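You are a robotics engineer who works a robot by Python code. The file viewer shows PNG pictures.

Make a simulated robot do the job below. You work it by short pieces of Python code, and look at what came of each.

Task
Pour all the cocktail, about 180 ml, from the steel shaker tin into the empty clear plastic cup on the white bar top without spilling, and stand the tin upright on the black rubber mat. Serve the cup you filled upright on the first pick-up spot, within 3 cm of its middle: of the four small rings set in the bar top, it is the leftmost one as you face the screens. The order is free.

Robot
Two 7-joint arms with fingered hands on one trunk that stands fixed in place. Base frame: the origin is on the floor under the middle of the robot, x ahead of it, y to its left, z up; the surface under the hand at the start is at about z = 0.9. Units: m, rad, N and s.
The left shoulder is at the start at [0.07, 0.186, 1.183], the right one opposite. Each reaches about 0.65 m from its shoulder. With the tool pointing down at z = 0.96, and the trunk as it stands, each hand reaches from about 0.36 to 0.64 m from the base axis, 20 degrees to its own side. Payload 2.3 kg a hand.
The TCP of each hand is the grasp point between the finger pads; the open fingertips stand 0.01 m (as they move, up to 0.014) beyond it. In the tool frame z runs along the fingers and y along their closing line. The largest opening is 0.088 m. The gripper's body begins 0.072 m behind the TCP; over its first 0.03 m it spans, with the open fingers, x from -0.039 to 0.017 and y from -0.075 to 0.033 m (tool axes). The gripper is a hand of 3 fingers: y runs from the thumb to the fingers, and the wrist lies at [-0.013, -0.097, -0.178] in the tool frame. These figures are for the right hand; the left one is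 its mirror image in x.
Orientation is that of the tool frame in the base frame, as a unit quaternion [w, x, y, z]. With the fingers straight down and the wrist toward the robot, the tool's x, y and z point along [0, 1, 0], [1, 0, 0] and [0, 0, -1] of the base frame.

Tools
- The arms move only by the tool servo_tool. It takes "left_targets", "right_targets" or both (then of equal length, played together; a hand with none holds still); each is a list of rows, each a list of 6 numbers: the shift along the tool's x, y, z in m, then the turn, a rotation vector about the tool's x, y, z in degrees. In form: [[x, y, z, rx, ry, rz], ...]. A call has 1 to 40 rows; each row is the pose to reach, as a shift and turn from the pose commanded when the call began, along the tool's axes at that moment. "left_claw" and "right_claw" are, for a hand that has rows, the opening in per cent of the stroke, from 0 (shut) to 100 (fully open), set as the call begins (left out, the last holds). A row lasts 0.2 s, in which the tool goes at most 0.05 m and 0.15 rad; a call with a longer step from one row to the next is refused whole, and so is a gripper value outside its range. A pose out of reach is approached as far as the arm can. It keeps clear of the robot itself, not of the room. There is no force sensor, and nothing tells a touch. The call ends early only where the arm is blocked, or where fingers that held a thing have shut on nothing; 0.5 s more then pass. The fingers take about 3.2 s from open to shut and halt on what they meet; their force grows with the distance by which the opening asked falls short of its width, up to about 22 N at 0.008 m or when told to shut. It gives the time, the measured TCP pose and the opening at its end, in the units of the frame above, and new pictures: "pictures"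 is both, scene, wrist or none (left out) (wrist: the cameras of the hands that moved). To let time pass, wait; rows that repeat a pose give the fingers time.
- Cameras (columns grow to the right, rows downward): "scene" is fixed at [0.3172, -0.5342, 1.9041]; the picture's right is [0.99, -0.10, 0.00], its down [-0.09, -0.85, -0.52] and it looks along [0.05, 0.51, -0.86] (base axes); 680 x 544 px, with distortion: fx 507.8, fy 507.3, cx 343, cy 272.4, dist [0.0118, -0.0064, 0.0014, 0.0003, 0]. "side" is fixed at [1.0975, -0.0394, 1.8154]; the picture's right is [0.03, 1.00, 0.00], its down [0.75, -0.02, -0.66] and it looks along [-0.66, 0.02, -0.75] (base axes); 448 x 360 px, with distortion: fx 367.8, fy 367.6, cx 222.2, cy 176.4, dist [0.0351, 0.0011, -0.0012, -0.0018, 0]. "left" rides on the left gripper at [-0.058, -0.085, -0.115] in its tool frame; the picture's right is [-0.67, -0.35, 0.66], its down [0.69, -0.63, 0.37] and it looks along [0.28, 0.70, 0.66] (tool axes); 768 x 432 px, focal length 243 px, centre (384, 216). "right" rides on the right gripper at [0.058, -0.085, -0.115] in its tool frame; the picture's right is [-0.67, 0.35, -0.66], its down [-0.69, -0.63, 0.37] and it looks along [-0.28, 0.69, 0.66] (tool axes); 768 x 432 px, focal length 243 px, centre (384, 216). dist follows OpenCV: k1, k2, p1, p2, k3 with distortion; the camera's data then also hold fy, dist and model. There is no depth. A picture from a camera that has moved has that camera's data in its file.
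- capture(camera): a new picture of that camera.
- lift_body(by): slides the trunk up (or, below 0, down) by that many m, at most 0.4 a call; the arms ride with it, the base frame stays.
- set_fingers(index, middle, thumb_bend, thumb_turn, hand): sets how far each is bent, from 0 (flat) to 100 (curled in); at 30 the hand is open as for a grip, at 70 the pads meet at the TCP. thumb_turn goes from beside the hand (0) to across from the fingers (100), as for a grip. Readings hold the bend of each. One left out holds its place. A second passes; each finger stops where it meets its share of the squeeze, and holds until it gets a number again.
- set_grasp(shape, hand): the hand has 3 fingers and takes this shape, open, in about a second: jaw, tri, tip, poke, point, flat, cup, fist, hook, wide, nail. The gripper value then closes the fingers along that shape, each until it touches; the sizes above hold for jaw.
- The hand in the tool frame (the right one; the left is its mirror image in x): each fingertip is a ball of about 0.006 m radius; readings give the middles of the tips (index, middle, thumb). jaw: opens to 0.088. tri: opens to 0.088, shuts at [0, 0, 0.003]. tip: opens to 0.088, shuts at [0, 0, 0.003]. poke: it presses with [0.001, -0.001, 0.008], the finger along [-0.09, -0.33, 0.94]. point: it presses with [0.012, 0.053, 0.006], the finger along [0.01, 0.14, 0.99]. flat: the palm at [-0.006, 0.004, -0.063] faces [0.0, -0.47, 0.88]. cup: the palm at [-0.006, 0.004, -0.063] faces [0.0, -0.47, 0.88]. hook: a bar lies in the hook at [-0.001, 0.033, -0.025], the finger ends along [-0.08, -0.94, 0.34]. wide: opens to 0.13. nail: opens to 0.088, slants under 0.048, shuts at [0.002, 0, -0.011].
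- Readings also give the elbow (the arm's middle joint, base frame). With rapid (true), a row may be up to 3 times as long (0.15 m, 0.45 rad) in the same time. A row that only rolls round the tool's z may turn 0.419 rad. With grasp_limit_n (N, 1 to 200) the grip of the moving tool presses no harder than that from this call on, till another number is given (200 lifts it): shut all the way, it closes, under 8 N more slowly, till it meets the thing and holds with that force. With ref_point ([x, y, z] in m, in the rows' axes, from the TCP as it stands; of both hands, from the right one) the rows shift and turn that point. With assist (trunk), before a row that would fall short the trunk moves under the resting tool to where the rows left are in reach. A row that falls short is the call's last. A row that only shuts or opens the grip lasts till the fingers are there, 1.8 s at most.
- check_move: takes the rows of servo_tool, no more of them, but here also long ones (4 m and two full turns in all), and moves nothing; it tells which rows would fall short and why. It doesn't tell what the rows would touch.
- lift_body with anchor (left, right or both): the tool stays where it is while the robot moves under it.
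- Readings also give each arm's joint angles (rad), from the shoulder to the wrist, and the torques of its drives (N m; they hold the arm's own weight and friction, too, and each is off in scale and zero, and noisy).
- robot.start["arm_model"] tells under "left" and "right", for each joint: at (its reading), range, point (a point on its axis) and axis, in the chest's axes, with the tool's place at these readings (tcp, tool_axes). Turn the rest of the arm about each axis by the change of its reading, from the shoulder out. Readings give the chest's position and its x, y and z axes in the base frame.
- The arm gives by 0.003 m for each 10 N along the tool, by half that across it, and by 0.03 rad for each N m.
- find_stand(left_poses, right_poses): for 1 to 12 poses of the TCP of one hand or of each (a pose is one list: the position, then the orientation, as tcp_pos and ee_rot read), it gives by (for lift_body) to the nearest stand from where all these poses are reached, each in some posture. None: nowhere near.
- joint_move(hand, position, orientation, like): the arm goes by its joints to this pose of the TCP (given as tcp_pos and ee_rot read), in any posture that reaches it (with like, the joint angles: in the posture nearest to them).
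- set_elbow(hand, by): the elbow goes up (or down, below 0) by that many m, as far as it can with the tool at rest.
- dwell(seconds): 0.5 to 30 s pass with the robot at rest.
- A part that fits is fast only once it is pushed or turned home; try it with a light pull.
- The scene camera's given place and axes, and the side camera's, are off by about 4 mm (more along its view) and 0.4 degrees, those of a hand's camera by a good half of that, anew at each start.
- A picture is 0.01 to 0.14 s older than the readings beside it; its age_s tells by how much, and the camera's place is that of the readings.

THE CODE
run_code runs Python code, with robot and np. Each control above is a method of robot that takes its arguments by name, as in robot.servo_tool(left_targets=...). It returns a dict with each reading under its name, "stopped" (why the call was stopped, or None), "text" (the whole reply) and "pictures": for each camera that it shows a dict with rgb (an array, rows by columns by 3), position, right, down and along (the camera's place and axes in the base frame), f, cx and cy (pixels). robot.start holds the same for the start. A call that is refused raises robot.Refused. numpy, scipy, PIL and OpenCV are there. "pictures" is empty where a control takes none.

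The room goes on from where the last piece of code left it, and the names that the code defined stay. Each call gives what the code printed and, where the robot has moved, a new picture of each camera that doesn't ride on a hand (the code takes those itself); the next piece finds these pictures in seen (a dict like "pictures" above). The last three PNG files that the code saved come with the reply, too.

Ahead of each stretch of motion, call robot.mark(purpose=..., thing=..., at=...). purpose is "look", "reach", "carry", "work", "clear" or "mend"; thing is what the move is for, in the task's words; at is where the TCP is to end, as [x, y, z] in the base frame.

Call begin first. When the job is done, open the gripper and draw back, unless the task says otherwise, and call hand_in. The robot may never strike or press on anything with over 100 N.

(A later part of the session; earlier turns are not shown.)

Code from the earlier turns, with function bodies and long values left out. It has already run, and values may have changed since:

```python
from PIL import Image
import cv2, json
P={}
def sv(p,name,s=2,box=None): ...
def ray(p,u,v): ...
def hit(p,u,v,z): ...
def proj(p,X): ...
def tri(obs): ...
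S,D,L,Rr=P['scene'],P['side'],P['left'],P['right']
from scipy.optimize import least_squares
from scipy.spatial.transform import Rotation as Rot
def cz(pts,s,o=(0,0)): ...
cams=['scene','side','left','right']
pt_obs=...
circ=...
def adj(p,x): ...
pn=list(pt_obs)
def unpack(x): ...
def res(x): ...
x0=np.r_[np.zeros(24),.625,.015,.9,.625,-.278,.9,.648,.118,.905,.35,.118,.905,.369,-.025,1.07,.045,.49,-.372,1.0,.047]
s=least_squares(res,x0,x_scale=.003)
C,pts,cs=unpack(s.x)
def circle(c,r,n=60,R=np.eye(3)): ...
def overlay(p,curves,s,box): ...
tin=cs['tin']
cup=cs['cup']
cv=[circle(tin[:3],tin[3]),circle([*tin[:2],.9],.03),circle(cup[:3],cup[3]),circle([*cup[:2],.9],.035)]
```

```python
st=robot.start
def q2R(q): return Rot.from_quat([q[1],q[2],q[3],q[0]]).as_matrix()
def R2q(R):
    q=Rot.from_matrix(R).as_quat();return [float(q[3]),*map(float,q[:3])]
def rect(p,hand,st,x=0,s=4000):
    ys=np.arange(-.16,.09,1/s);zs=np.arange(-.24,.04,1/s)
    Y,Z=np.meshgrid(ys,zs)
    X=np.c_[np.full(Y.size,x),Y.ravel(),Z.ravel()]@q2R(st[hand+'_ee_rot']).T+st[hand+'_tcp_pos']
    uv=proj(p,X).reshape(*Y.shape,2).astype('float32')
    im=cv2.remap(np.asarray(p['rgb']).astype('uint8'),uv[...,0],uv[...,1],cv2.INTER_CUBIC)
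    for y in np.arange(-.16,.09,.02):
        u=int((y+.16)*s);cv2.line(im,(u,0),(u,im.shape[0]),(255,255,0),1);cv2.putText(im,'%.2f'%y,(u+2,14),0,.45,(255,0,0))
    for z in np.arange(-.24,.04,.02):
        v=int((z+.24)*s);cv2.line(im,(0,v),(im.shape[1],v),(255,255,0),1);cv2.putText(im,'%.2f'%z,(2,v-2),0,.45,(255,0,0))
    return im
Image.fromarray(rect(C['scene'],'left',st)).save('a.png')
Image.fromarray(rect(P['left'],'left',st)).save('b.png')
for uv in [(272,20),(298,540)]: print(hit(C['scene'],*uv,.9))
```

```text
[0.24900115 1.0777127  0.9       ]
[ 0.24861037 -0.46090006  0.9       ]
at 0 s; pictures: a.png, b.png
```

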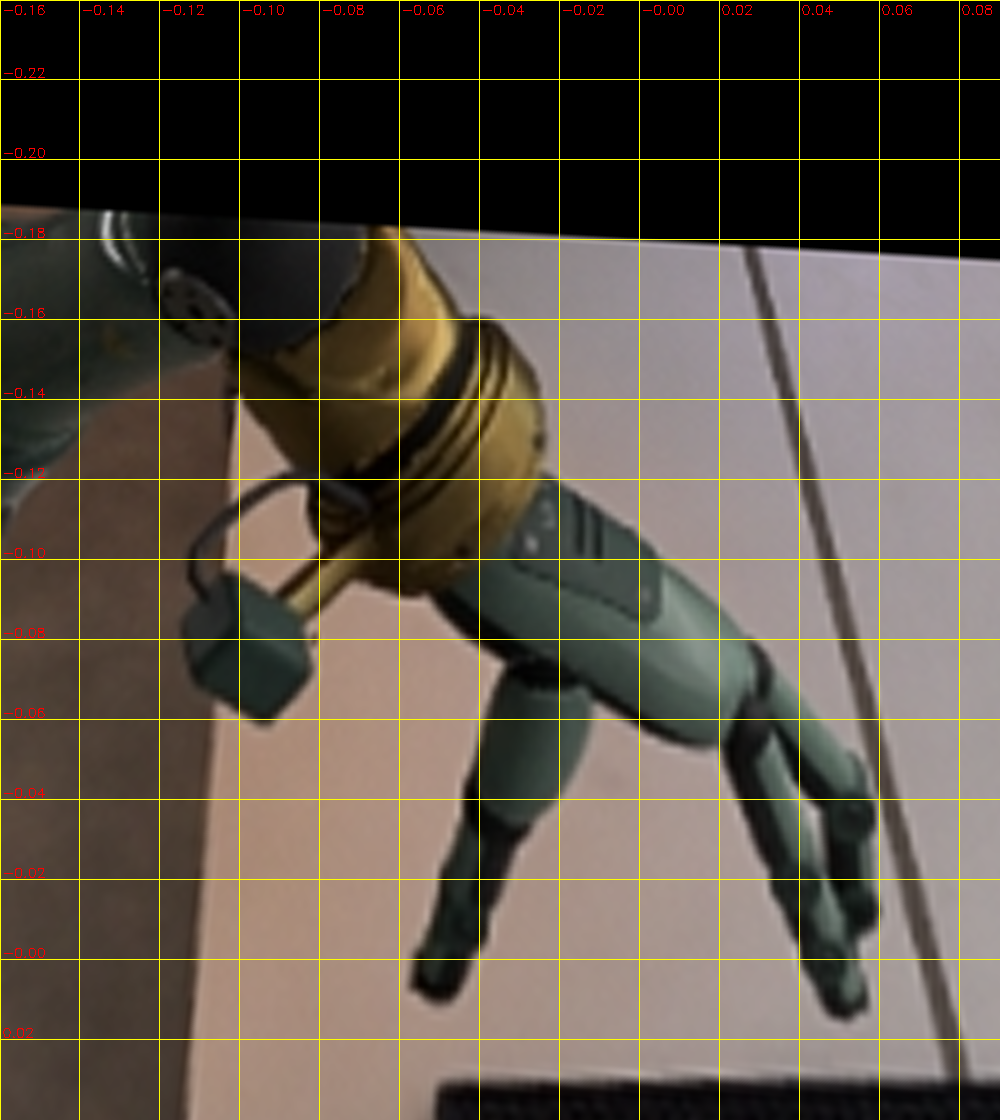

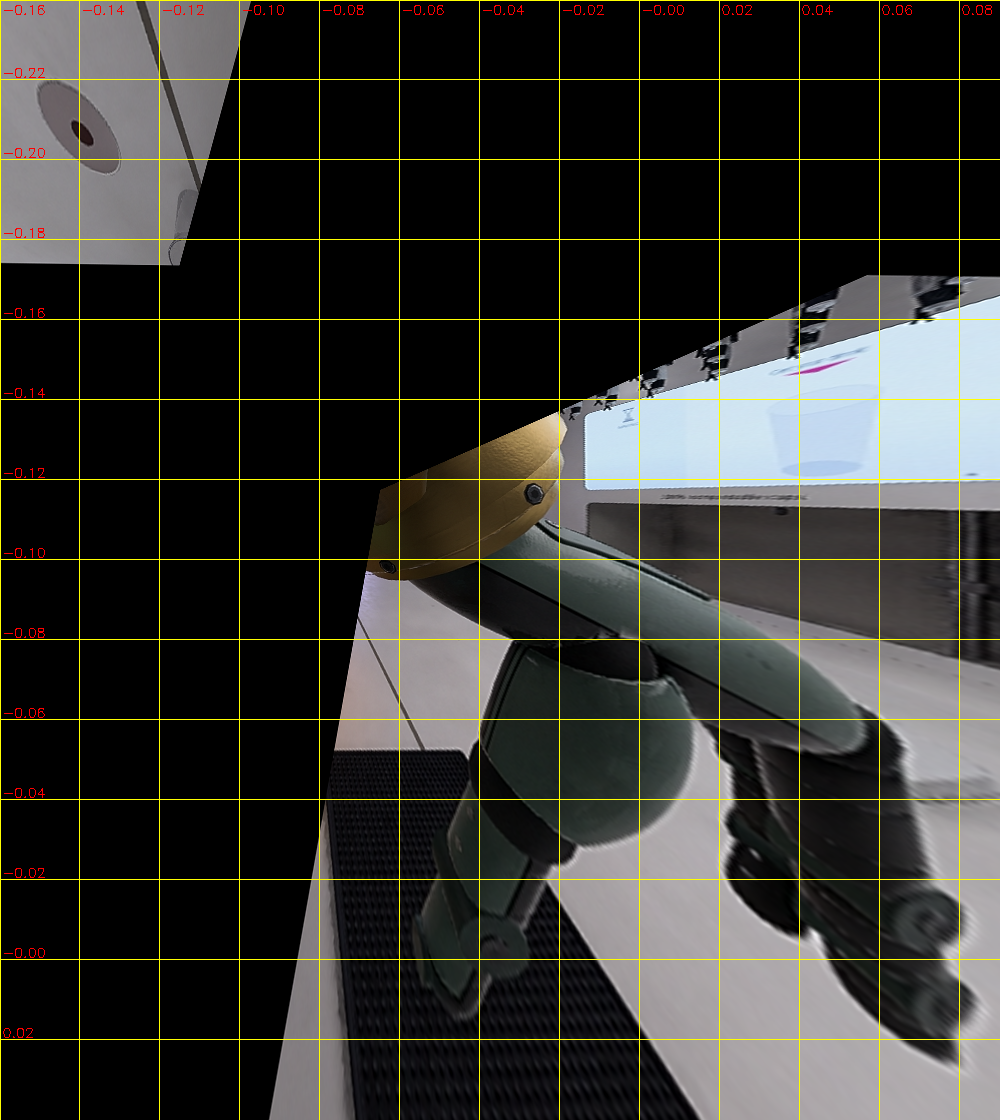

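```python
AM=st['arm_model']
def fk(hand,q,chest=None,axes=None):
    m=AM[hand];R=np.eye(3);t=np.zeros(3);pp=[];aa=[]
    for i in range(7):
        a=np.array(m['axis'][i]);a=a/np.linalg.norm(a);p=np.array(m['point'][i])
        pp.append(R@p+t);aa.append(R@a)
        Ri=Rot.from_rotvec(a*(q[i]-m['at'][i])).as_matrix()
        t=R@(p-Ri@p)+t;R=R@Ri
    A=np.array(st['chest axes']).T if axes is None else axes
    c=np.array(st['chest position']) if chest is None else np.array(chest)
    return A@(R@m['tcp']+t)+c,A@R@np.array(m['tool_axes']).T,np.array(pp)@A.T+c,np.array(aa)@A.T
for h in['left','right']:
    f=fk(h,st[h+'_joint angles']);print(f[0],f[1].round(3),f[2][3])
def side(hand,psi,pitch):
    a=np.radians(psi);p=np.radians(pitch)
    z=np.array([np.cos(a)*np.cos(p),np.sin(a)*np.cos(p),-np.sin(p)])
    y=np.array([-np.sin(a),np.cos(a),0])*(1 if hand=='left' else -1)
    return np.c_[np.cross(y,z),y,z]
def ik(hand,q,p,R,chest=None,it=40):
    q=np.array(q,float);rg=np.array(AM[hand]['range'])
    for k in range(it):
        x,Rc,pp,aa=fk(hand,q,chest)
        e=np.r_[p-x,.2*Rot.from_matrix(R@Rc.T).as_rotvec()]
        if np.linalg.norm(e)<2e-4:break
        J=np.r_[np.cross(aa,x-pp).T,.2*aa.T]
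        dq=J.T@np.linalg.solve(J@J.T+1e-4*np.eye(6),e)
        dq*=min(1,.3/abs(dq).max())
        q=np.clip(q+dq,rg[:,0]+.02,rg[:,1]-.02)
    return q,np.linalg.norm(e),pp
def interp(p0,R0,p1,R1,n,ease=True):
    rv=Rot.from_matrix(R1@R0.T).as_rotvec();o=[]
    for i in range(1,n+1):
        s=i/n
        if ease:s=s*s*(3-2*s)
        o.append((np.array(p0)+(np.array(p1)-p0)*s,Rot.from_rotvec(rv*s).as_matrix()@R0))
    return o
def simpath(hand,q,path,chest=None,every=3):
    for i,(p,R) in enumerate(path):
        q,e,pp=ik(hand,q,p,R,chest)
        if i%every==0 or i==len(path)-1:print(i,p.round(3),q.round(2),'err %.4f'%e,'elb',pp[3].round(3),'wr',pp[5].round(3))
    return q
ch=np.array(st['chest position'])-[0,0,.05]
h='right';p0=np.array(st[h+'_tcp_pos'])-[0,0,.05];R0=q2R(st[h+'_ee_rot'])
Rg=side(h,45,12);pg=np.array([.493,-.37,.962])
q=simpath(h,st[h+'_joint angles'],interp(p0,R0,pg-.08*Rg[:,2],Rg,15),ch)
q=simpath(h,q,interp(pg,Rg,np.array([.625,.015,.962]),side(h,55,12),12),ch)
h='left';p0=np.array(st[h+'_tcp_pos'])-[0,0,.05];R0=q2R(st[h+'_ee_rot'])
Rg=side(h,-70,10);pg=np.array([.371,-.025,.97])
q=simpath(h,st[h+'_joint angles'],interp(p0,R0,pg-.08*Rg[:,2],Rg,15),ch)
def pourpose(psi,tilt,lip,hg=.07,pitch=10,depth=.003):
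    Ru=side('left',psi,pitch);a=np.radians(psi);ax=np.array([np.cos(a),np.sin(a),0]);d=-Ru[:,1]
    T=Rot.from_rotvec(ax*np.radians(tilt)).as_matrix()
    off=d*.0455+np.array([0,0,.175-hg])-depth*ax
    return np.array(lip)-T@off,T@Ru
for psi in[-20,0,20]:
    print('psi',psi)
    d=-side('left',psi,0)[:,1];lip=np.array([.625,.015,1.03])-.018*d
    a=pourpose(psi,0,lip-.06*d+[0,0,.1])
    q2=simpath(h,q,interp(pg,Rg,*a,10),ch,5)
    q2=simpath(h,q2,[pourpose(psi,t,lip+max(0,1-t/70)*(-.06*d+[0,0,.1])) for t in range(10,121,10)],ch,2)
# volume against tilt
g=np.mgrid[-.046:.046:.001,-.046:.046:.001,.002:.175:.001].reshape(3,-1).T
g=g[np.hypot(g[:,0],g[:,1])<.030+.0147*g[:,2]/.175]
print(len(g)/1000)
for t in range(55,92,3):
    a=np.radians(t);print(t,((-g[:,0]*np.sin(a)+g[:,2]*np.cos(a))<(-.0447*np.sin(a)+.175*np.cos(a))).sum()/1000)
```

```text
[0.38402066 0.135765   1.33361825] [[ 0.001  1.     0.002]
 [ 1.    -0.001  0.001]
 [ 0.001  0.002 -1.   ]] [0.17691607 0.26450203 1.37114476]
[ 0.35682968 -0.27289365  1.32909035] [[ 0.     1.     0.002]
 [ 1.    -0.     0.001]
 [ 0.001  0.002 -1.   ]] [ 0.11388949 -0.32690086  1.35780003]
0 [ 0.363 -0.278  1.274] [ 2.95  0.77  0.91  1.2  -1.06 -1.65  0.3 ] err 0.0002 elb [ 0.117 -0.331  1.303] wr [ 0.265 -0.293  1.451]
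3 [ 0.375 -0.302  1.225] [ 2.95  1.11  0.93  1.49 -1.21 -1.5   0.52] err 0.0002 elb [ 0.106 -0.381  1.247] wr [ 0.26  -0.341  1.387]
6 [ 0.396 -0.343  1.143] [ 2.94  1.63  0.88  1.75 -1.44 -1.28  0.7 ] err 0.0000 elb [ 0.084 -0.414  1.133] wr [ 0.249 -0.409  1.267]
9 [ 0.418 -0.387  1.056] [ 2.91  2.07  0.77  1.71 -1.52 -0.97  0.64] err 0.0001 elb [ 0.063 -0.393  1.036] wr [ 0.243 -0.459  1.128]
12 [ 0.434 -0.418  0.993] [ 2.95  2.25  0.59  1.46 -1.28 -0.72  0.38] err 0.0002 elb [ 0.062 -0.371  0.999] wr [ 0.243 -0.479  1.026]
14 [ 0.438 -0.425  0.979] [ 2.95  2.24  0.51  1.38 -1.1  -0.65  0.26] err 0.0002 elb [ 0.063 -0.371  0.998] wr [ 0.244 -0.482  1.003]
0 [ 0.496 -0.362  0.962] [ 2.95  2.14  0.04  1.47 -1.07 -0.27  0.35] err 0.0841 elb [ 0.068 -0.378  1.009] wr [ 0.269 -0.419  0.953]
3 [ 0.527 -0.27   0.962] [ 2.95  2.1  -0.26  1.77  0.34  0.2  -0.99] err 0.1781 elb [ 0.067 -0.378  1.009] wr [ 0.256 -0.335  0.922]
6 [ 0.575 -0.13   0.962] [ 2.95  2.55 -0.24  1.91  0.37  0.68 -1.53] err 0.2709 elb [ 0.054 -0.308  0.94 ] wr [ 0.254 -0.241  0.913]
9 [ 0.615 -0.014  0.962] [ 2.95  2.55 -0.42  2.01  0.22  0.98 -1.5 ] err 0.4016 elb [ 0.052 -0.305  0.938] wr [ 0.234 -0.198  0.914]
11 [0.625 0.015 0.962] [ 2.95  2.55 -0.45  2.04  0.2   1.07 -1.52] err 0.4378 elb [ 0.052 -0.304  0.938] wr [ 0.23  -0.19   0.917]
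0 [0.389 0.132 1.278] [ 2.62  0.44  1.41  1.15  1.91  1.72 -2.42] err 0.0001 elb [0.18  0.265 1.319] wr [0.292 0.147 1.456]
3 [0.382 0.118 1.23 ] [ 2.58  0.71  1.42  1.63  1.9   1.48 -2.05] err 0.0000 elb [0.172 0.32  1.29 ] wr [0.276 0.167 1.396]
6 [0.369 0.095 1.148] [ 2.46  1.07  1.34  2.26  1.6   1.06 -1.47] err 0.0001 elb [0.155 0.377 1.23 ] wr [0.248 0.192 1.278]
9 [0.356 0.071 1.061] [ 2.01  1.32  1.14  2.49  0.49  0.8  -0.63] err 0.0875 elb [0.143 0.404 1.157] wr [0.251 0.222 1.139]
12 [0.346 0.053 0.998] [ 1.36  1.15  1.05  2.49 -0.63  0.96  0.04] err 0.0425 elb [0.176 0.388 1.099] wr [0.213 0.195 1.017]
14 [0.344 0.049 0.984] [ 1.23  1.08  1.05  2.49 -0.81  1.03  0.16] err 0.0105 elb [0.184 0.38  1.081] wr [0.196 0.184 0.999]
psi -20
0 [ 0.379 -0.021  0.972] [ 1.2   0.65  1.17  2.29 -0.59  1.21  0.1 ] err 0.0000 elb [0.248 0.31  1.055] wr [0.224 0.109 0.99 ]
5 [0.565 0.075 1.006] [ 1.36  0.55  1.38  1.7  -0.18  1.18  0.13] err 0.0001 elb [0.271 0.287 1.086] wr [0.365 0.107 1.024]
9 [0.67  0.13  1.025] [ 1.4   0.19  1.45  0.85 -0.01  0.96  0.07] err 0.0000 elb [0.295 0.209 1.091] wr [0.47  0.1   1.043]
0 [0.673 0.138 1.02 ] [ 1.37  0.16  1.37  0.75 -0.15  0.94  0.11] err 0.0001 elb [0.293 0.202 1.083] wr [0.473 0.106 1.022]
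2 [0.677 0.149 1.019] [ 1.3   0.05  1.21  0.44 -0.41  0.89  0.2 ] err 0.0001 elb [0.289 0.177 1.064] wr [0.479 0.123 0.987]
4 [0.677 0.15  1.026] [ 1.26  0.07  1.18  0.4  -0.68  0.97  0.15] err 0.0090 elb [0.278 0.151 1.044] wr [0.477 0.139 0.97 ]
6 [0.673 0.138 1.037] [ 1.24  0.1   1.27  0.4  -1.01  1.03  0.02] err 0.0164 elb [0.278 0.157 1.042] wr [0.476 0.151 0.965]
8 [0.67  0.13  1.076] [ 1.29  0.15  1.3   0.4  -1.31  1.02 -0.09] err 0.0133 elb [0.284 0.167 1.054] wr [0.486 0.172 0.988]
10 [0.662 0.109 1.109] [ 1.35  0.13  1.23  0.3  -1.54  1.   -0.13] err 0.0059 elb [0.29  0.176 1.068] wr [0.495 0.183 1.015]
11 [0.657 0.095 1.122] [ 1.38  0.09  1.15  0.21 -1.62  1.01 -0.12] err 0.0019 elb [0.293 0.187 1.079] wr [0.5   0.186 1.03 ]
psi 0
0 [ 0.378 -0.02   0.972] [ 1.2   0.65  1.17  2.29 -0.59  1.23  0.1 ] err 0.0000 elb [0.248 0.309 1.053] wr [0.222 0.108 0.99 ]
5 [0.538 0.081 1.006] [ 1.27  0.45  1.47  1.79 -0.18  1.58  0.06] err 0.0001 elb [0.275 0.266 1.066] wr [0.336 0.067 1.024]
9 [0.628 0.138 1.025] [ 1.34  0.06  1.58  0.88 -0.06  1.46  0.03] err 0.0000 elb [0.293 0.179 1.08 ] wr [0.451 0.042 1.043]
0 [0.628 0.147 1.02 ] [ 1.32  0.06  1.49  0.84 -0.12  1.46 -0.01] err 0.0000 elb [0.291 0.179 1.074] wr [0.451 0.049 1.022]
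2 [0.628 0.159 1.019] [ 1.29  0.06  1.33  0.75 -0.25  1.46 -0.11] err 0.0000 elb [0.289 0.179 1.065] wr [0.451 0.066 0.987]
4 [0.628 0.16  1.026] [ 1.28  0.06  1.17  0.68 -0.36  1.45 -0.24] err 0.0000 elb [0.287 0.179 1.059] wr [0.451 0.083 0.964]
6 [0.628 0.147 1.037] [ 1.29  0.05  1.02  0.65 -0.47  1.45 -0.39] err 0.0000 elb [0.287 0.18  1.058] wr [0.451 0.097 0.952]
8 [0.628 0.138 1.076] [ 1.46  0.17  0.89  0.89 -0.55  1.46 -0.64] err 0.0000 elb [0.295 0.209 1.092] wr [0.451 0.12  0.979]
10 [0.628 0.116 1.109] [ 1.62  0.21  0.76  1.05 -0.62  1.39 -0.87] err 0.0000 elb [0.297 0.221 1.128] wr [0.451 0.132 1.011]
11 [0.628 0.101 1.122] [ 1.7   0.21  0.7   1.1  -0.64  1.33 -0.98] err 0.0000 elb [0.296 0.221 1.146] wr [0.451 0.134 1.029]
psi 20
0 [ 0.377 -0.021  0.972] [ 1.19  0.64  1.17  2.3  -0.59  1.25  0.09] err 0.0000 elb [0.248 0.307 1.052] wr [0.22  0.106 0.99 ]
5 [0.51  0.077 1.006] [ 1.17  0.27  1.56  1.74 -0.23  1.92  0.  ] err 0.0001 elb [0.278 0.226 1.044] wr [0.317 0.018 1.024]
9 [0.586 0.132 1.025] [ 1.32 -0.38  1.72  0.21 -0.15  1.58  0.07] err 0.0024 elb [0.268 0.081 1.087] wr [ 0.451 -0.017  1.044]
0 [0.583 0.141 1.02 ] [ 1.28 -0.37  1.65  0.21 -0.2   1.6  -0.01] err 0.0012 elb [0.266 0.084 1.075] wr [ 0.448 -0.012  1.022]
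2 [0.579 0.152 1.019] [ 1.2  -0.34  1.51  0.19 -0.31  1.61 -0.2 ] err 0.0001 elb [0.263 0.09  1.057] wr [0.444 0.003 0.986]
4 [0.578 0.152 1.026] [ 1.14 -0.38  1.38  0.05 -0.43  1.51 -0.36] err 0.0186 elb [0.253 0.081 1.043] wr [0.436 0.013 0.961]
6 [0.583 0.14  1.037] [ 1.08 -0.38  1.27  0.05 -0.56  1.4  -0.53] err 0.0609 elb [0.246 0.082 1.03 ] wr [0.424 0.013 0.937]
8 [0.586 0.132 1.076] [-1.13 -0.38  0.16  0.05 -1.74  1.7   2.98] err 0.9099 elb [-0.131  0.098  1.064] wr [-0.305  0.021  0.97 ]
10 [0.593 0.111 1.109] [-1.13 -0.38  0.36  0.05 -1.56  1.99  2.98] err 0.8324 elb [-0.129  0.095  1.064] wr [-0.304  0.02   0.969]
11 [0.598 0.097 1.122] [-1.13 -0.38  0.43  0.05 -1.51  1.92  2.98] err 0.8398 elb [-0.129  0.094  1.063] wr [-0.304  0.019  0.969]
769.453
55 434.98
58 401.39
61 363.388
64 319.922
67 269.219
70 213.232
73 158.013
76 105.86
79 60.028
82 22.764
85 0.365
88 0.0
91 0.0
at 0 s; pictures: none, as the robot has not moved
```

```python
cmd={h:(np.array(st[h+'_tcp_pos']),q2R(st[h+'_ee_rot'])) for h in['left','right']}
def rows(hand,path):
    p0,R0=cmd[hand]
    return [[*map(float,R0.T@(p-p0)),*map(float,np.degrees(Rot.from_matrix(R0.T@R).as_rotvec()))] for p,R in path]
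def hd(a): return np.array([np.cos(np.radians(a)),np.sin(np.radians(a)),0])
Z=np.array([0,0,1.])
ring=np.array([.6253,.015,.9]);tinp=np.array([.371,-.0248,.9]);cupp=np.array([.4933,-.3703,.9])
def pourpose(phi,dev,tilt,lip,hg=.07,pitch=10,depth=.004):
    Ru=side('left',phi-dev,pitch);d=hd(phi-90)
    T=Rot.from_rotvec(hd(phi)*np.radians(tilt)).as_matrix()
    off=d*.0455+Z*(.175-hg)-depth*hd(phi-dev)
    return np.array(lip)-T@off,T@Ru
for ps0,ps1 in[(10,40),(15,48)]:
    Rg=side('right',ps0,12);pg=cupp+.06*Z;Rp=side('right',ps1,12);pp_=ring+.06*Z
    path=[(pg-.06*hd(ps0)+.03*Z,Rg),(pg,Rg),(pg+.04*Z,Rg),(pp_+.04*Z,Rp),(pp_,Rp),(pp_-.08*hd(ps1)+.02*Z,Rp)]
    print(robot.check_move(right_targets=rows('right',path))['text'])
for phi,dev in[(0,15),(10,15),(20,15),(10,25)]:
    Rg=side('left',-60,10);pg=tinp+.07*Z;d=hd(phi-90);lip=ring+.13*Z-.018*d
    path=[(pg-.055*hd(-60)+.03*Z,Rg),(pg,Rg),(pg+.05*Z,Rg)]+[pourpose(phi,dev,t,lip+max(0,1-t/70)*(-.06*d+.1*Z)) for t in [0,35,70,90,120,70,0]]+[(np.array([.5,.25,.98]),side('left',-25,10))]
    print(phi,dev,robot.check_move(left_targets=rows('left',path))['text'])
    print(robot.find_stand(left_poses=[[*map(float,p),*R2q(R)] for p,R in path],right_poses=[[*map(float,pp_),*R2q(Rp)]])['text'])
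```

```text
right hand would fall short: row 1, 2, 3, 4, 5, 6 (row 1: joint 2, 5 at its end (1 is at the shoulder); short by 0.06 m and 0.314 rad; another posture of the arm reaches the last pose; with assist the robot looks for a place from which the rows are in reach)
right fingertips at the last pose, as now bent (base frame): [[0.597, -0.071, 0.984], [0.596, -0.073, 0.97], [0.532, 0.004, 0.98]]
right hand would fall short: row 1, 2, 3, 4, 5, 6 (row 1: joint 2, 5 at its end (1 is at the shoulder); short by 0.036 m and 0.192 rad; another posture of the arm reaches the last pose; with assist the robot looks for a place from which the rows are in reach)
right fingertips at the last pose, as now bent (base frame): [[0.609, -0.074, 0.984], [0.609, -0.076, 0.971], [0.534, -0.009, 0.98]]
0 15 left hand would fall short: row 1, 2, 3, 4 (row 1: joint 4 at its end (1 is at the shoulder); short by 0.17 m and 0.716 rad; another posture of the arm reaches the last pose; with assist the robot looks for a place from which the rows are in reach)
left fingertips at the last pose, as now bent (base frame): [[0.521, 0.294, 0.984], [0.52, 0.296, 0.97], [0.478, 0.205, 0.98]]
by: None
10 15 left hand would fall short: row 1, 2, 3, 4 (row 1: joint 4 at its end (1 is at the shoulder); short by 0.17 m and 0.716 rad; another posture of the arm reaches the last pose; with assist the robot looks for a place from which the rows are in reach)
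left fingertips at the last pose, as now bent (base frame): [[0.521, 0.294, 0.984], [0.52, 0.296, 0.97], [0.478, 0.205, 0.98]]
by: None
20 15 left hand would fall short: row 1, 2, 3, 4 (row 1: joint 4 at its end (1 is at the shoulder); short by 0.17 m and 0.716 rad; another posture of the arm reaches the last pose; with assist the robot looks for a place from which the rows are in reach)
left fingertips at the last pose, as now bent (base frame): [[0.521, 0.294, 0.984], [0.52, 0.296, 0.97], [0.478, 0.205, 0.98]]
by: None
10 25 left hand would fall short: row 1, 2, 3, 4 (row 1: joint 4 at its end (1 is at the shoulder); short by 0.17 m and 0.716 rad; another posture of the arm reaches the last pose; with assist the robot looks for a place from which the rows are in reach)
left fingertips at the last pose, as now bent (base frame): [[0.521, 0.294, 0.984], [0.52, 0.296, 0.97], [0.478, 0.205, 0.98]]
by: None
at 0 s; pictures: scene, side
```

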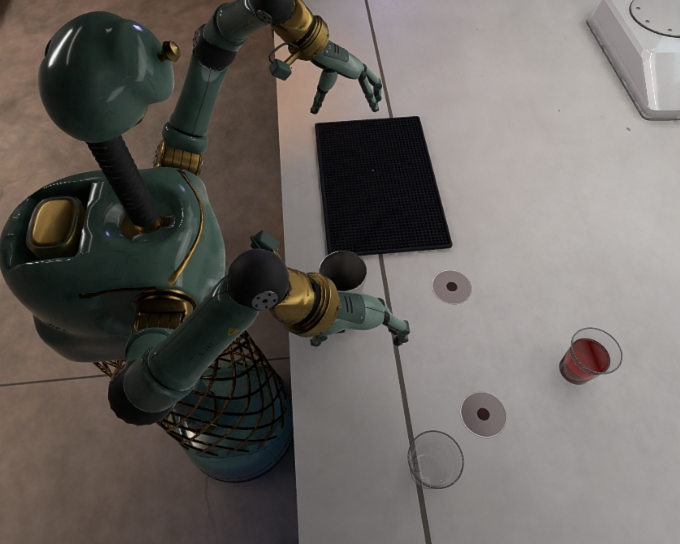

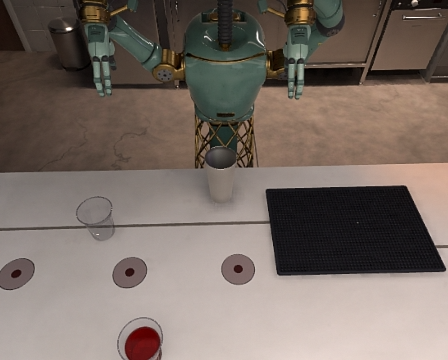

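```python
def fs(hand,poses):
    return robot.find_stand(**{hand+'_poses':[[*map(float,p),*R2q(R)] for p,R in poses]})['text']
def ik2(hand,p,R,chest=None,q0=None,pref=None,w=.002):
    rg=np.array(AM[hand]['range'])
    pref=np.array([1.2,.5,1.0,1.4,0,1.,0]) if pref is None else np.array(pref)
    q0=pref if q0 is None else np.array(q0)
    def f(q):
        x,Rc,pp,aa=fk(hand,q,chest)
        return np.r_[p-x,.2*Rot.from_matrix(R@Rc.T).as_rotvec(),w*(q-pref)*[1,1,2,.1,.5,.3,.3]]
    s=least_squares(f,np.clip(q0,rg[:,0]+.06,rg[:,1]-.06),bounds=(rg[:,0]+.05,rg[:,1]-.05))
    return s.x,np.linalg.norm(s.fun[:6]),fk(hand,s.x,chest)[2]
def rep(name,hand,p,R,chest=None):
    q,e,pp=ik2(hand,p,R,chest)
    print(name,fs(hand,[(p,R)]),q.round(2),'%.4f'%e,'elb',pp[3].round(3),'wr',pp[5].round(3),'d %.3f'%np.linalg.norm(pp[5]-pp[1]))
for ps in[0,15,30,45]: rep('cup%d'%ps,'right',cupp+.06*Z,side('right',ps,12))
for ps in[30,40,48,56,65]: rep('ring%d'%ps,'right',ring+.06*Z,side('right',ps,12))
for ps in[-80,-70,-60,-50,-40]:
    rep('pre%d'%ps,'left',tinp+.1*Z-.055*hd(ps),side('left',ps,10));rep('tin%d'%ps,'left',tinp+.07*Z,side('left',ps,10))
for phi,dev in[(0,15),(10,15),(20,15),(30,15)]:
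    d=hd(phi-90);lip=ring+.13*Z-.018*d
    for t in[0,40,70,90,120]: rep('pour%d,%d'%(phi,t),'left',*pourpose(phi,dev,t,lip+max(0,1-t/70)*(-.06*d+.1*Z)))
```

```text
cup0 by: 0.0 [ 1.31  1.01  0.99  1.67 -0.23  1.39  0.62] 0.0000 elb [ 0.2   -0.367  1.135] wr [ 0.317 -0.273  0.985] d 0.330
cup15 by: 0.0 [ 1.3   1.16  0.99  1.65 -0.54  1.07  0.72] 0.0000 elb [ 0.17  -0.387  1.142] wr [ 0.298 -0.322  0.985] d 0.333
cup30 by: 0.0 [ 1.29  1.24  0.98  1.5  -0.98  0.78  1.04] 0.0000 elb [ 0.154 -0.395  1.145] wr [ 0.292 -0.375  0.985] d 0.354
cup45 by: -0.1 [ 1.28  1.2   0.94  1.2  -1.62  0.73  1.66] 0.0000 elb [ 0.162 -0.391  1.142] wr [ 0.3   -0.427  0.984] d 0.389
ring30 by: -0.2 [ 1.12 -0.35  1.05  0.22 -0.02  0.76  0.39] 0.0074 elb [ 0.252 -0.087  1.083] wr [0.419 0.005 0.99 ] d 0.442
ring40 by: -0.2 [ 1.18 -0.2   1.01  0.42 -0.17  0.68  0.54] 0.0001 elb [ 0.268 -0.119  1.088] wr [ 0.428 -0.024  0.985] d 0.440
ring48 by: -0.2 [ 1.21 -0.1   1.01  0.52 -0.37  0.58  0.69] 0.0000 elb [ 0.276 -0.143  1.092] wr [ 0.435 -0.051  0.985] d 0.437
ring56 by: -0.2 [ 1.21 -0.07  1.    0.45 -0.74  0.44  1.03] 0.0001 elb [ 0.277 -0.15   1.09 ] wr [ 0.446 -0.077  0.985] d 0.439
ring65 by: -0.2 [ 1.17 -0.1   0.92  0.22 -1.48  0.37  1.82] 0.0051 elb [ 0.272 -0.143  1.082] wr [ 0.458 -0.103  0.988] d 0.442
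pre-80 by: 0.0 [ 1.29  0.97  0.99  2.24 -1.    0.8   0.44] 0.0000 elb [0.205 0.365 1.13 ] wr [0.235 0.187 1.018] d 0.234
tin-80 by: 0.0 [ 1.22  0.65  0.99  2.05 -0.91  0.95  0.42] 0.0000 elb [0.246 0.311 1.104] wr [0.245 0.133 0.988] d 0.268
pre-70 by: 0.0 [ 1.21  0.87  0.97  2.35 -0.86  1.14  0.25] 0.0000 elb [0.216 0.35  1.113] wr [0.201 0.16  1.018] d 0.212
tin-70 by: 0.0 [ 1.17  0.56  0.98  2.11 -0.77  1.24  0.3 ] 0.0000 elb [0.252 0.292 1.091] wr [0.219 0.109 0.988] d 0.258
pre-60 by: 0.0 [ 1.13  0.69  0.96  2.4  -0.79  1.53  0.15] 0.0000 elb [0.234 0.318 1.09 ] wr [0.171 0.128 1.018] d 0.202
tin-60 by: 0.0 [ 1.12  0.42  0.99  2.11 -0.67  1.53  0.25] 0.0000 elb [0.259 0.263 1.077] wr [0.198 0.08  0.988] d 0.257
pre-50 by: 0.0 [ 1.06  0.45  0.96  2.38 -0.72  1.91  0.1 ] 0.0000 elb [0.25  0.27  1.068] wr [0.148 0.091 1.018] d 0.206
tin-50 by: 0.0 [ 1.09  0.27  1.    2.07 -0.56  1.8   0.24] 0.0000 elb [0.263 0.229 1.067] wr [0.183 0.049 0.988] d 0.265
pre-40 by: 0.0 [ 0.69  0.37  1.27  2.3  -0.91  1.96 -0.2 ] 0.0001 elb [0.206 0.249 1.008] wr [0.131 0.05  1.018] d 0.223
tin-40 by: 0.0 [ 0.96  0.16  1.11  1.98 -0.56  1.96  0.15] 0.0000 elb [0.251 0.205 1.043] wr [0.173 0.015 0.988] d 0.280
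pour0,0 by: -0.1 [1.46 0.21 1.06 1.08 0.13 1.22 0.4 ] 0.0000 elb [0.295 0.215 1.146] wr [0.433 0.09  1.043] d 0.401
pour0,40 by: -0.2 [ 1.35  0.21  1.02  0.96 -0.19  1.31 -0.07] 0.0000 elb [0.289 0.216 1.122] wr [0.433 0.112 1.005] d 0.412
pour0,70 by: -0.2 [ 1.33  0.19  1.01  0.92 -0.4   1.34 -0.47] 0.0000 elb [0.288 0.213 1.117] wr [0.433 0.113 0.997] d 0.415
pour0,90 by: -0.1 [ 1.43  0.27  1.01  1.08 -0.51  1.32 -0.82] 0.0000 elb [0.291 0.23  1.14 ] wr [0.433 0.12  1.027] d 0.401
pour0,120 by: -0.1 [ 1.57  0.3   1.02  1.21 -0.59  1.19 -1.34] 0.0000 elb [0.294 0.236 1.17 ] wr [0.433 0.11  1.071] d 0.388
pour10,0 by: -0.1 [1.45 0.11 1.07 1.07 0.24 1.45 0.39] 0.0000 elb [0.296 0.193 1.144] wr [0.423 0.055 1.043] d 0.402
pour10,40 by: -0.2 [ 1.35  0.14  1.03  1.01 -0.06  1.56 -0.14] 0.0000 elb [0.29  0.2   1.121] wr [0.419 0.077 1.005] d 0.408
pour10,70 by: -0.2 [ 1.33  0.13  1.02  0.98 -0.26  1.56 -0.6 ] 0.0000 elb [0.289 0.197 1.117] wr [0.419 0.078 0.997] d 0.410
pour10,90 by: -0.1 [ 1.43  0.2   1.02  1.14 -0.36  1.54 -0.97] 0.0000 elb [0.294 0.215 1.14 ] wr [0.418 0.085 1.027] d 0.395
pour10,120 by: -0.1 [ 1.57  0.22  1.03  1.24 -0.42  1.39 -1.52] 0.0000 elb [0.297 0.217 1.17 ] wr [0.419 0.075 1.071] d 0.385
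pour20,0 by: -0.1 [ 1.42 -0.02  1.08  0.95  0.36  1.63  0.39] 0.0000 elb [0.294 0.162 1.138] wr [0.419 0.019 1.043] d 0.412
pour20,40 by: -0.2 [ 1.33  0.02  1.04  0.94  0.06  1.75 -0.19] 0.0000 elb [0.289 0.173 1.117] wr [0.411 0.04  1.005] d 0.413
pour20,70 by: -0.2 [ 1.31  0.01  1.02  0.92 -0.14  1.74 -0.69] 0.0000 elb [0.288 0.171 1.113] wr [0.411 0.041 0.997] d 0.415
pour20,90 by: -0.1 [ 1.42  0.09  1.03  1.1  -0.24  1.73 -1.08] 0.0000 elb [0.295 0.189 1.137] wr [0.409 0.047 1.027] d 0.399
pour20,120 by: -0.1 [ 1.55  0.1   1.04  1.19 -0.28  1.56 -1.64] 0.0000 elb [0.299 0.19  1.167] wr [0.412 0.038 1.071] d 0.390
pour30,0 by: -0.1 [ 1.37 -0.21  1.08  0.68  0.46  1.72  0.37] 0.0000 elb [0.282 0.12  1.128] wr [ 0.421 -0.016  1.043] d 0.430
pour30,40 by: -0.2 [ 1.28 -0.14  1.05  0.74  0.17  1.87 -0.23] 0.0000 elb [0.28  0.135 1.108] wr [0.41  0.003 1.005] d 0.427
pour30,70 by: -0.2 [ 1.26 -0.16  1.03  0.71 -0.03  1.84 -0.76] 0.0000 elb [0.278 0.132 1.104] wr [0.409 0.004 0.997] d 0.429
pour30,90 by: -0.1 [ 1.39 -0.06  1.03  0.96 -0.12  1.87 -1.16] 0.0000 elb [0.291 0.154 1.131] wr [0.406 0.009 1.027] d 0.412
pour30,120 by: -0.1 [ 1.52 -0.06  1.05  1.03 -0.15  1.69 -1.73] 0.0000 elb [0.296 0.154 1.161] wr [4.110e-01 1.000e-03 1.071e+00] d 0.406
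at 0 s; pictures: scene, side
```

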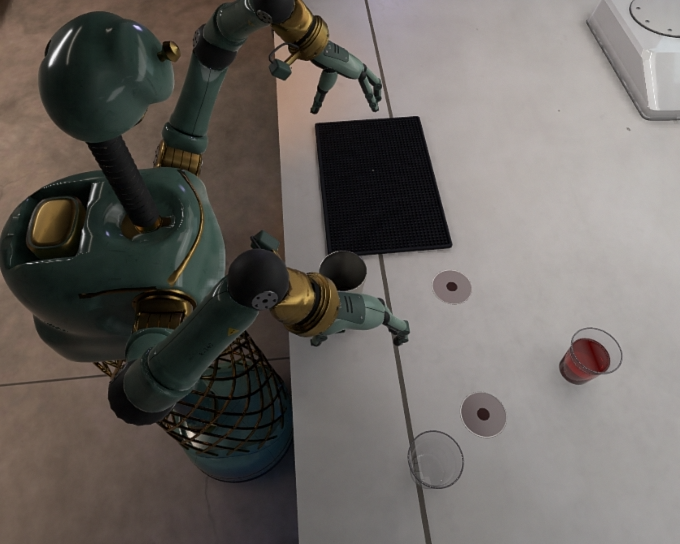

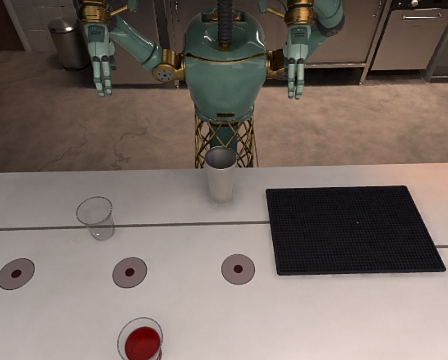

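```python
def jpath(hand,q0,q1,start,end,n,chest=None,ease=True):
    a=fk(hand,q0,chest);b=fk(hand,q1,chest);o=[]
    e0=start[0]-a[0];e1=end[0]-b[0]
    r0=Rot.from_matrix(start[1]@a[1].T).as_rotvec();r1=Rot.from_matrix(end[1]@b[1].T).as_rotvec()
    for i in range(1,n+1):
        s=i/n
        if ease:s=.5*s+.5*s*s*(3-2*s)
        f=fk(hand,np.array(q0)*(1-s)+np.array(q1)*s,chest)
        o.append((f[0]+e0*(1-s)+e1*s,Rot.from_matrix(Rot.from_rotvec(r0*(1-s)+r1*s).as_matrix()@f[1]).as_matrix()))
    return o
def steps(hand,path):
    pr=[cmd[hand]]+list(path)
    return round(max(np.linalg.norm(a[0]-b[0]) for a,b in zip(pr,pr[1:])),4),round(max(Rot.from_matrix(a[1].T@b[1]).magnitude() for a,b in zip(pr,pr[1:])),4)
up=.08*Z
h='right';Rg=side(h,12,12);pg=cupp+.06*Z+up;Rp=side(h,42,12);pp_=ring+.06*Z+up
pre=(pg-.06*hd(12)+.03*Z,Rg)
q1=ik2(h,*pre)[0];print(q1)
jp=jpath(h,st[h+'_joint angles'],q1,cmd[h],pre,20);print(steps(h,jp))
for p,R in jp[1::2]:print((p-up).round(3),R[:,2].round(2))
path=jp+[(pg,Rg),(pg+.04*Z,Rg),(pp_+.04*Z,Rp),(pp_,Rp),(pp_-.08*hd(42)+.02*Z,Rp)]
print(robot.check_move(right_targets=rows(h,path))['text'])
h='left';Rg=side(h,-85,10);pg=tinp+.07*Z+up
pre=(pg-.06*hd(-85)+.02*Z,Rg)
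q1=ik2(h,*pre)[0];print(q1)
jp=jpath(h,st[h+'_joint angles'],q1,cmd[h],pre,20);print(steps(h,jp))
for p,R in jp[1::2]:print((p-up).round(3),R[:,2].round(2))
phi,dev=5,15;d=hd(phi-90);lip=ring+.13*Z-.018*d+up
path=jp+[(pg,Rg),(pg+.05*Z,Rg)]+[pourpose(phi,dev,t,lip+max(0,1-t/70)*(-.06*d+.1*Z)) for t in [0,35,70,90,120,70,0]]+[(np.array([.5,.25,.98])+up,side('left',-25,10))]
print(robot.check_move(left_targets=rows(h,path))['text'])
```

```text
[ 1.58097509  1.67652446  1.11824171  2.20936781 -0.29793362  1.00699365
  0.18301267]
(np.float64(0.0324), 0.1552)
[ 0.393 -0.257  1.226] [ 0.04  0.1  -0.99]
[ 0.427 -0.23   1.198] [ 0.08  0.26 -0.96]
[ 0.455 -0.202  1.171] [ 0.12  0.46 -0.88]
[ 0.477 -0.183  1.15 ] [ 0.18  0.67 -0.72]
[ 0.494 -0.184  1.133] [ 0.29  0.81 -0.51]
[ 0.504 -0.21   1.111] [ 0.46  0.83 -0.31]
[ 0.504 -0.254  1.082] [ 0.65  0.74 -0.17]
[ 0.489 -0.305  1.046] [ 0.82  0.56 -0.13]
[ 0.463 -0.35   1.013] [ 0.92  0.36 -0.16]
[ 0.435 -0.383  0.99 ] [ 0.96  0.2  -0.21]
every row is in reach
right fingertips at the last pose, as now bent (base frame): [[0.6, -0.072, 1.064], [0.599, -0.074, 1.051], [0.532, 0.001, 1.06]]
[ 1.54618122  1.13693873  1.06598249  2.37560603 -0.75556067  0.51231938
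  0.36507592]
(np.float64(0.0375), 0.1486)
[0.429 0.153 1.235] [ 0.09 -0.02 -1.  ]
[0.475 0.179 1.214] [ 0.24 -0.02 -0.97]
[0.521 0.203 1.19 ] [ 0.43 -0.01 -0.9 ]
[0.556 0.211 1.164] [ 0.62 -0.05 -0.78]
[0.571 0.196 1.133] [ 0.74 -0.19 -0.64]
[0.56  0.16  1.095] [ 0.75 -0.41 -0.52]
[0.523 0.117 1.056] [ 0.63 -0.66 -0.42]
[0.469 0.078 1.023] [ 0.43 -0.84 -0.33]
[0.412 0.051 1.001] [ 0.23 -0.94 -0.24]
[0.366 0.035 0.99 ] [ 0.09 -0.98 -0.17]
every row is in reach
left fingertips at the last pose, as now bent (base frame): [[0.521, 0.295, 1.064], [0.52, 0.296, 1.05], [0.478, 0.205, 1.06]]
at 0 s; pictures: scene, side
```

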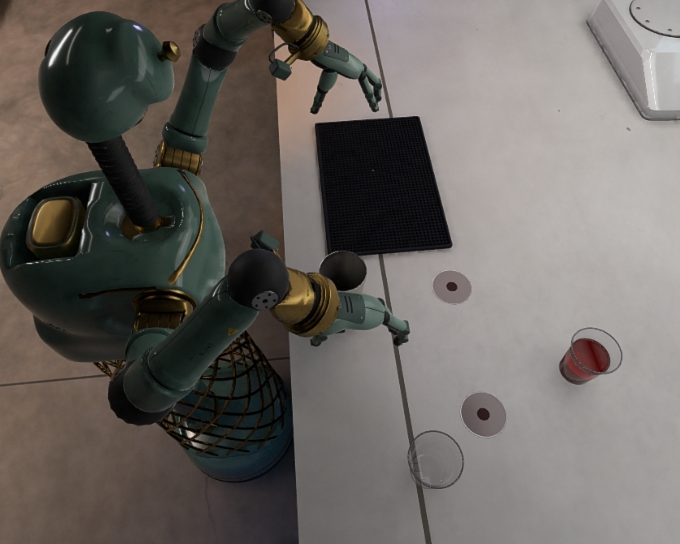

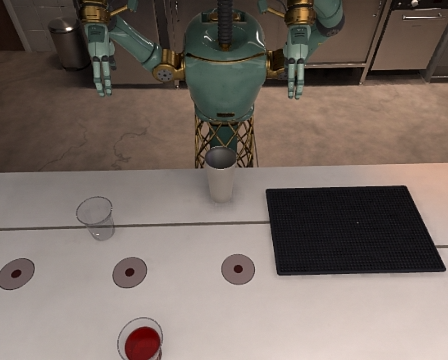

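```python
def handpts(hand,wide=True):
    w=.072 if wide else .045;zt=-.011 if wide else .002
    segs=[((.012,.027,-.065),(.008,w,zt),.008),((-.012,.03,-.068),(-.012,w+.002,zt-.005),.01),((.005,-.025,-.075),(0,-w,zt),.009),((.005,-.025,-.07),(.005,-.04,-.05),.015),
      ((-.005,.02,-.07),(-.01,-.04,-.105),.02),((-.013,-.055,-.123),(-.013,-.097,-.178),.036),((.058,-.085,-.115),(.063,-.098,-.127),.02)]
    o=[]
    for a,b,r in segs:
        for s in np.linspace(0,1,6):o.append([*(np.array(a)*(1-s)+np.array(b)*s),r])
    o=np.array(o)
    if hand=='left':o[:,0]*=-1
    return o
def dcone(X,c,r0,r1,H):
    h=np.clip(X[:,2]-c[2],0,H);dr=np.linalg.norm(X[:,:2]-c[:2],axis=1)-(r0+(r1-r0)*h/H);dz=X[:,2]-c[2]-H
    return np.where(dz>0,np.hypot(np.maximum(dr,0),dz),dr)
def clear(hand,path,cones,wide=True):
    hp=handpts(hand,wide);o=[]
    for p,R in path:
        X=hp[:,:3]@R.T+p
        o.append([min(dcone(X,*c)-hp[:,3]) for c in cones]+[min(X[:,2]-hp[:,3])-.9])
    return np.array(o).round(3)
TIN=(tinp,.031,.0455,.175);CUP=(cupp,.031,.047,.107)
psR,psL=17,-85
RgR=side('right',psR,12);RgL=side('left',psL,10)
preR=(cupp+.06*Z-.07*hd(psR)+.05*Z,RgR);preL=(tinp+.07*Z-.075*hd(psL)+.02*Z,RgL)
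N=24
for h,pre in[('right',preR),('left',preL)]:
    pu=(pre[0]+up,pre[1]);q1=ik2(h,*pu)[0];print(q1.round(2))
    jp=jpath(h,st[h+'_joint angles'],q1,cmd[h],pu,N);print(steps(h,jp))
    print(clear(h,[(p-up,R) for p,R in jp],[TIN,CUP]).T)
    print(robot.check_move(**{h+'_targets':rows(h,jp)})['text'])
```

```text
[ 1.64  1.82  1.17  2.21 -0.23  0.76  0.06]
(np.float64(0.0254), 0.1256)
[[0.259 0.249 0.239 0.225 0.209 0.193 0.178 0.164 0.152 0.142 0.136 0.132
  0.133 0.136 0.143 0.152 0.164 0.177 0.192 0.206 0.219 0.232 0.243 0.25 ]
 [0.245 0.237 0.23  0.223 0.218 0.215 0.205 0.196 0.189 0.181 0.163 0.145
  0.128 0.112 0.099 0.089 0.077 0.062 0.048 0.034 0.02  0.024 0.04  0.052]
 [0.341 0.33  0.317 0.303 0.289 0.275 0.261 0.248 0.236 0.226 0.217 0.209
  0.202 0.194 0.184 0.168 0.153 0.139 0.127 0.116 0.106 0.098 0.092 0.087]]
every row is in reach
right fingertips at the last pose, as now bent (base frame): [[0.442, -0.435, 1.094], [0.441, -0.437, 1.08], [0.412, -0.341, 1.09]]
[ 1.54  1.22  1.07  2.37 -0.84  0.44  0.43]
(np.float64(0.0318), 0.1242)
[[0.207 0.199 0.192 0.187 0.185 0.186 0.19  0.195 0.194 0.182 0.169 0.154
  0.139 0.124 0.113 0.105 0.099 0.077 0.058 0.046 0.042 0.046 0.055 0.064]
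 [0.518 0.528 0.522 0.516 0.51  0.504 0.499 0.494 0.489 0.483 0.477 0.472
  0.467 0.461 0.445 0.429 0.416 0.407 0.401 0.399 0.402 0.4   0.391 0.386]
 [0.346 0.336 0.325 0.312 0.299 0.285 0.271 0.257 0.244 0.23  0.215 0.201
  0.186 0.17  0.155 0.14  0.127 0.115 0.105 0.093 0.082 0.074 0.067 0.063]]
every row is in reach
left fingertips at the last pose, as now bent (base frame): [[0.412, 0.052, 1.075], [0.413, 0.054, 1.061], [0.313, 0.045, 1.07]]
at 0 s; pictures: scene, side
```

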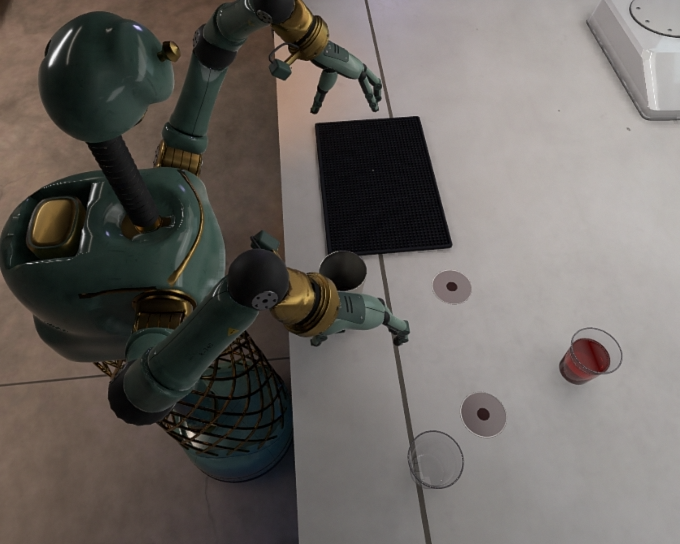

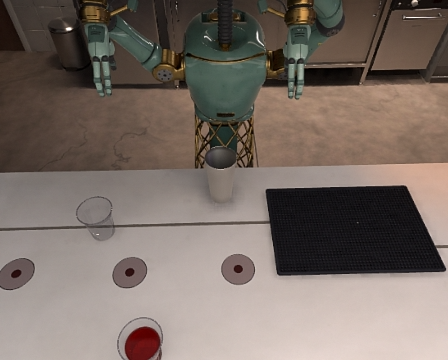

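```python
def meas(r,h): return np.array(r[h+'_tcp_pos']),q2R(r[h+'_ee_rot'])
def show(r):
    print('t',r['time'],'stopped',r['stopped'],'chest',r['chest position'])
    for h in['left','right']:
        p,R=meas(r,h)
        print(h,p,'dp',(p-cmd[h][0]).round(4),'dR',np.degrees(Rot.from_matrix(R@cmd[h][1].T).as_rotvec()).round(2),'w',r[h+'_gripper_width'],r[h+'_bend'],r[h+'_fingertips'],'\n  q',r[h+'_joint angles'],'elb',r[h+'_elbow'],'tq',r[h+'_joint torques'])
def go(left=None,right=None,**kw):
    global last
    a={}
    if left is not None:a['left_targets']=rows('left',left)
    if right is not None:a['right_targets']=rows('right',right)
    r=robot.servo_tool(**a,**kw);last=r
    if left is not None:cmd['left']=left[-1]
    if right is not None:cmd['right']=right[-1]
    show(r)
    if r['stopped']:print(r['text'])
    return r
robot.mark(purpose='reach',thing='steel shaker tin (left hand) and empty clear plastic cup (right hand)',at=[.371,-.029,.97])
r=robot.lift_body(by=-.08)
for h in['left','right']:
    r=robot.set_grasp(shape='wide',hand=h)
for h in['left','right']:cmd[h]=meas(r,h)
show(r)
ch=np.array(r['chest position']);JP={}
for h,pre in[('right',preR),('left',preL)]:
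    q1=ik2(h,*pre,ch)[0]
    jp=jpath(h,r[h+'_joint angles'],q1,cmd[h],pre,N,ch)
    if h=='right':jp=[(p+Z*.018*np.sin(np.pi*((i+1)/N)**3),R) for i,(p,R) in enumerate(jp)]
    JP[h]=jp;print(steps(h,jp),clear(h,jp,[TIN,CUP]).min(0))
t=robot.check_move(left_targets=rows('left',JP['left']),right_targets=rows('right',JP['right']))['text'];print(t)
if 'short' not in t:
    r=go(JP['left'],JP['right'],pictures='wrist');print(r['text'])
    sv(r['pictures']['left'],'left.png');sv(r['pictures']['right'],'right.png')
```

```text
t 3.3 stopped None chest [0.0036, -0.0007, 1.1027]
left [0.3893 0.1331 1.2522] dp [0. 0. 0.] dR [0. 0. 0.] w 0.1301 [13.0, 15.0, 0.0, 100.0] [[-0.0052, 0.0696, -0.012], [0.0094, 0.071, -0.0107], [-0.0005, -0.0708, -0.0129]] 
  q [2.637, 0.438, 1.414, 1.136, 1.904, 1.752, -2.445] elb [0.1764, 0.2583, 1.2942] tq [4.4, 0.03, 1.44, -1.67, -0.21, -0.34, 0.1]
right [ 0.3636 -0.2768  1.248 ] dp [0. 0. 0.] dR [0. 0. 0.] w 0.1276 [14.0, 16.0, 0.0, 100.0] [[0.0049, 0.0699, -0.0096], [-0.0091, 0.0701, -0.0098], [0.0002, -0.0701, -0.0122]] 
  q [2.967, 0.75, 0.897, 1.201, -1.045, -1.663, 0.293] elb [0.1155, -0.3274, 1.2774] tq [3.84, -3.58, 1.99, -0.73, -0.04, 0.46, 0.06]
(np.float64(0.0255), 0.1257) [0.135 0.031 0.087]
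(np.float64(0.0319), 0.1241) [0.042 0.386 0.063]
right hand would fall short: row 18 (row 18: joint 1 at its end (1 is at the shoulder); short by 0.02 m and 0.105 rad; another posture of the arm reaches the last pose; with assist the robot looks for a place from which the rows are in reach)
left fingertips at the last pose, as now bent (base frame): [[0.432, 0.068, 0.997], [0.433, 0.069, 0.983], [0.292, 0.057, 0.992]]
right fingertips at the last pose, as now bent (base frame): [[0.436, -0.457, 1.017], [0.433, -0.459, 1.003], [0.392, -0.325, 1.012]]
at 3 s; pictures: scene, side
```

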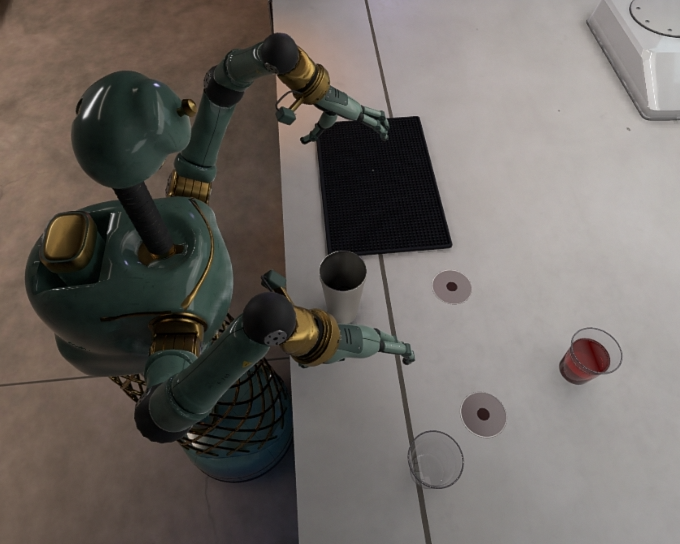

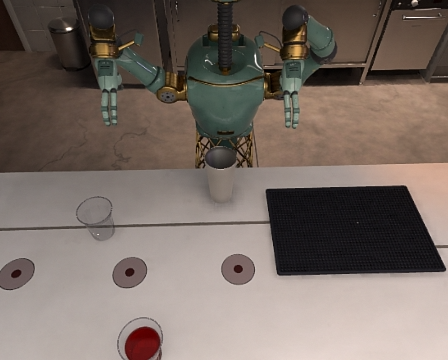

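```python
preR=(cupp+.06*Z-.07*hd(psR)+.065*Z,RgR)
for h,pre in[('right',preR),('left',preL)]:
  for pf in [[1.2,.5,1.,1.4,0,1,0],[1.2,1,1.3,1.4,0,1,0],[1.2,1.3,1.6,1.4,0,1,0]]:
    q1,e,pp=ik2(h,*pre,ch,pref=pf)
    jp=jpath(h,r[h+'_joint angles'],q1,cmd[h],pre,N,ch)
    print(h,q1.round(2),pp[3].round(3),pp[5].round(3),clear(h,jp,[TIN,CUP]).min(0))
    P_=np.array([p for p,R in jp]);u=pre[0]-cmd[h][0];u/=np.linalg.norm(u);print(np.linalg.norm(np.cross(P_-pre[0],u),axis=1).max())
```

```text
right [ 1.7   1.84  1.2   2.23 -0.11  0.76 -0.06] [ 0.03  -0.412  1.089] [ 0.229 -0.35   1.05 ] [0.135 0.036 0.102]
0.147299471315962
right [ 1.47  1.83  1.39  2.23 -0.15  0.77  0.04] [ 0.033 -0.413  1.102] [ 0.229 -0.35   1.05 ] [0.126 0.031 0.102]
0.1570724807907476
right [ 1.22  1.82  1.6   2.23 -0.19  0.78  0.13] [ 0.037 -0.413  1.115] [ 0.229 -0.35   1.05 ] [0.118 0.025 0.102]
0.16573675483142294
left [ 1.55  1.22  1.07  2.37 -0.85  0.43  0.44] [0.166 0.395 1.089] [0.252 0.218 1.008] [0.042 0.386 0.063]
0.21740367996949866
left [ 1.3   1.25  1.34  2.37 -0.72  0.37  0.27] [0.157 0.397 1.073] [0.253 0.218 1.008] [0.042 0.386 0.063]
0.21282406973682105
left [ 1.08  1.26  1.59  2.37 -0.58  0.32  0.1 ] [0.15  0.397 1.059] [0.253 0.218 1.009] [0.041 0.386 0.063]
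0.20581806458526675
at 3 s; pictures: none, as the robot has not moved
```

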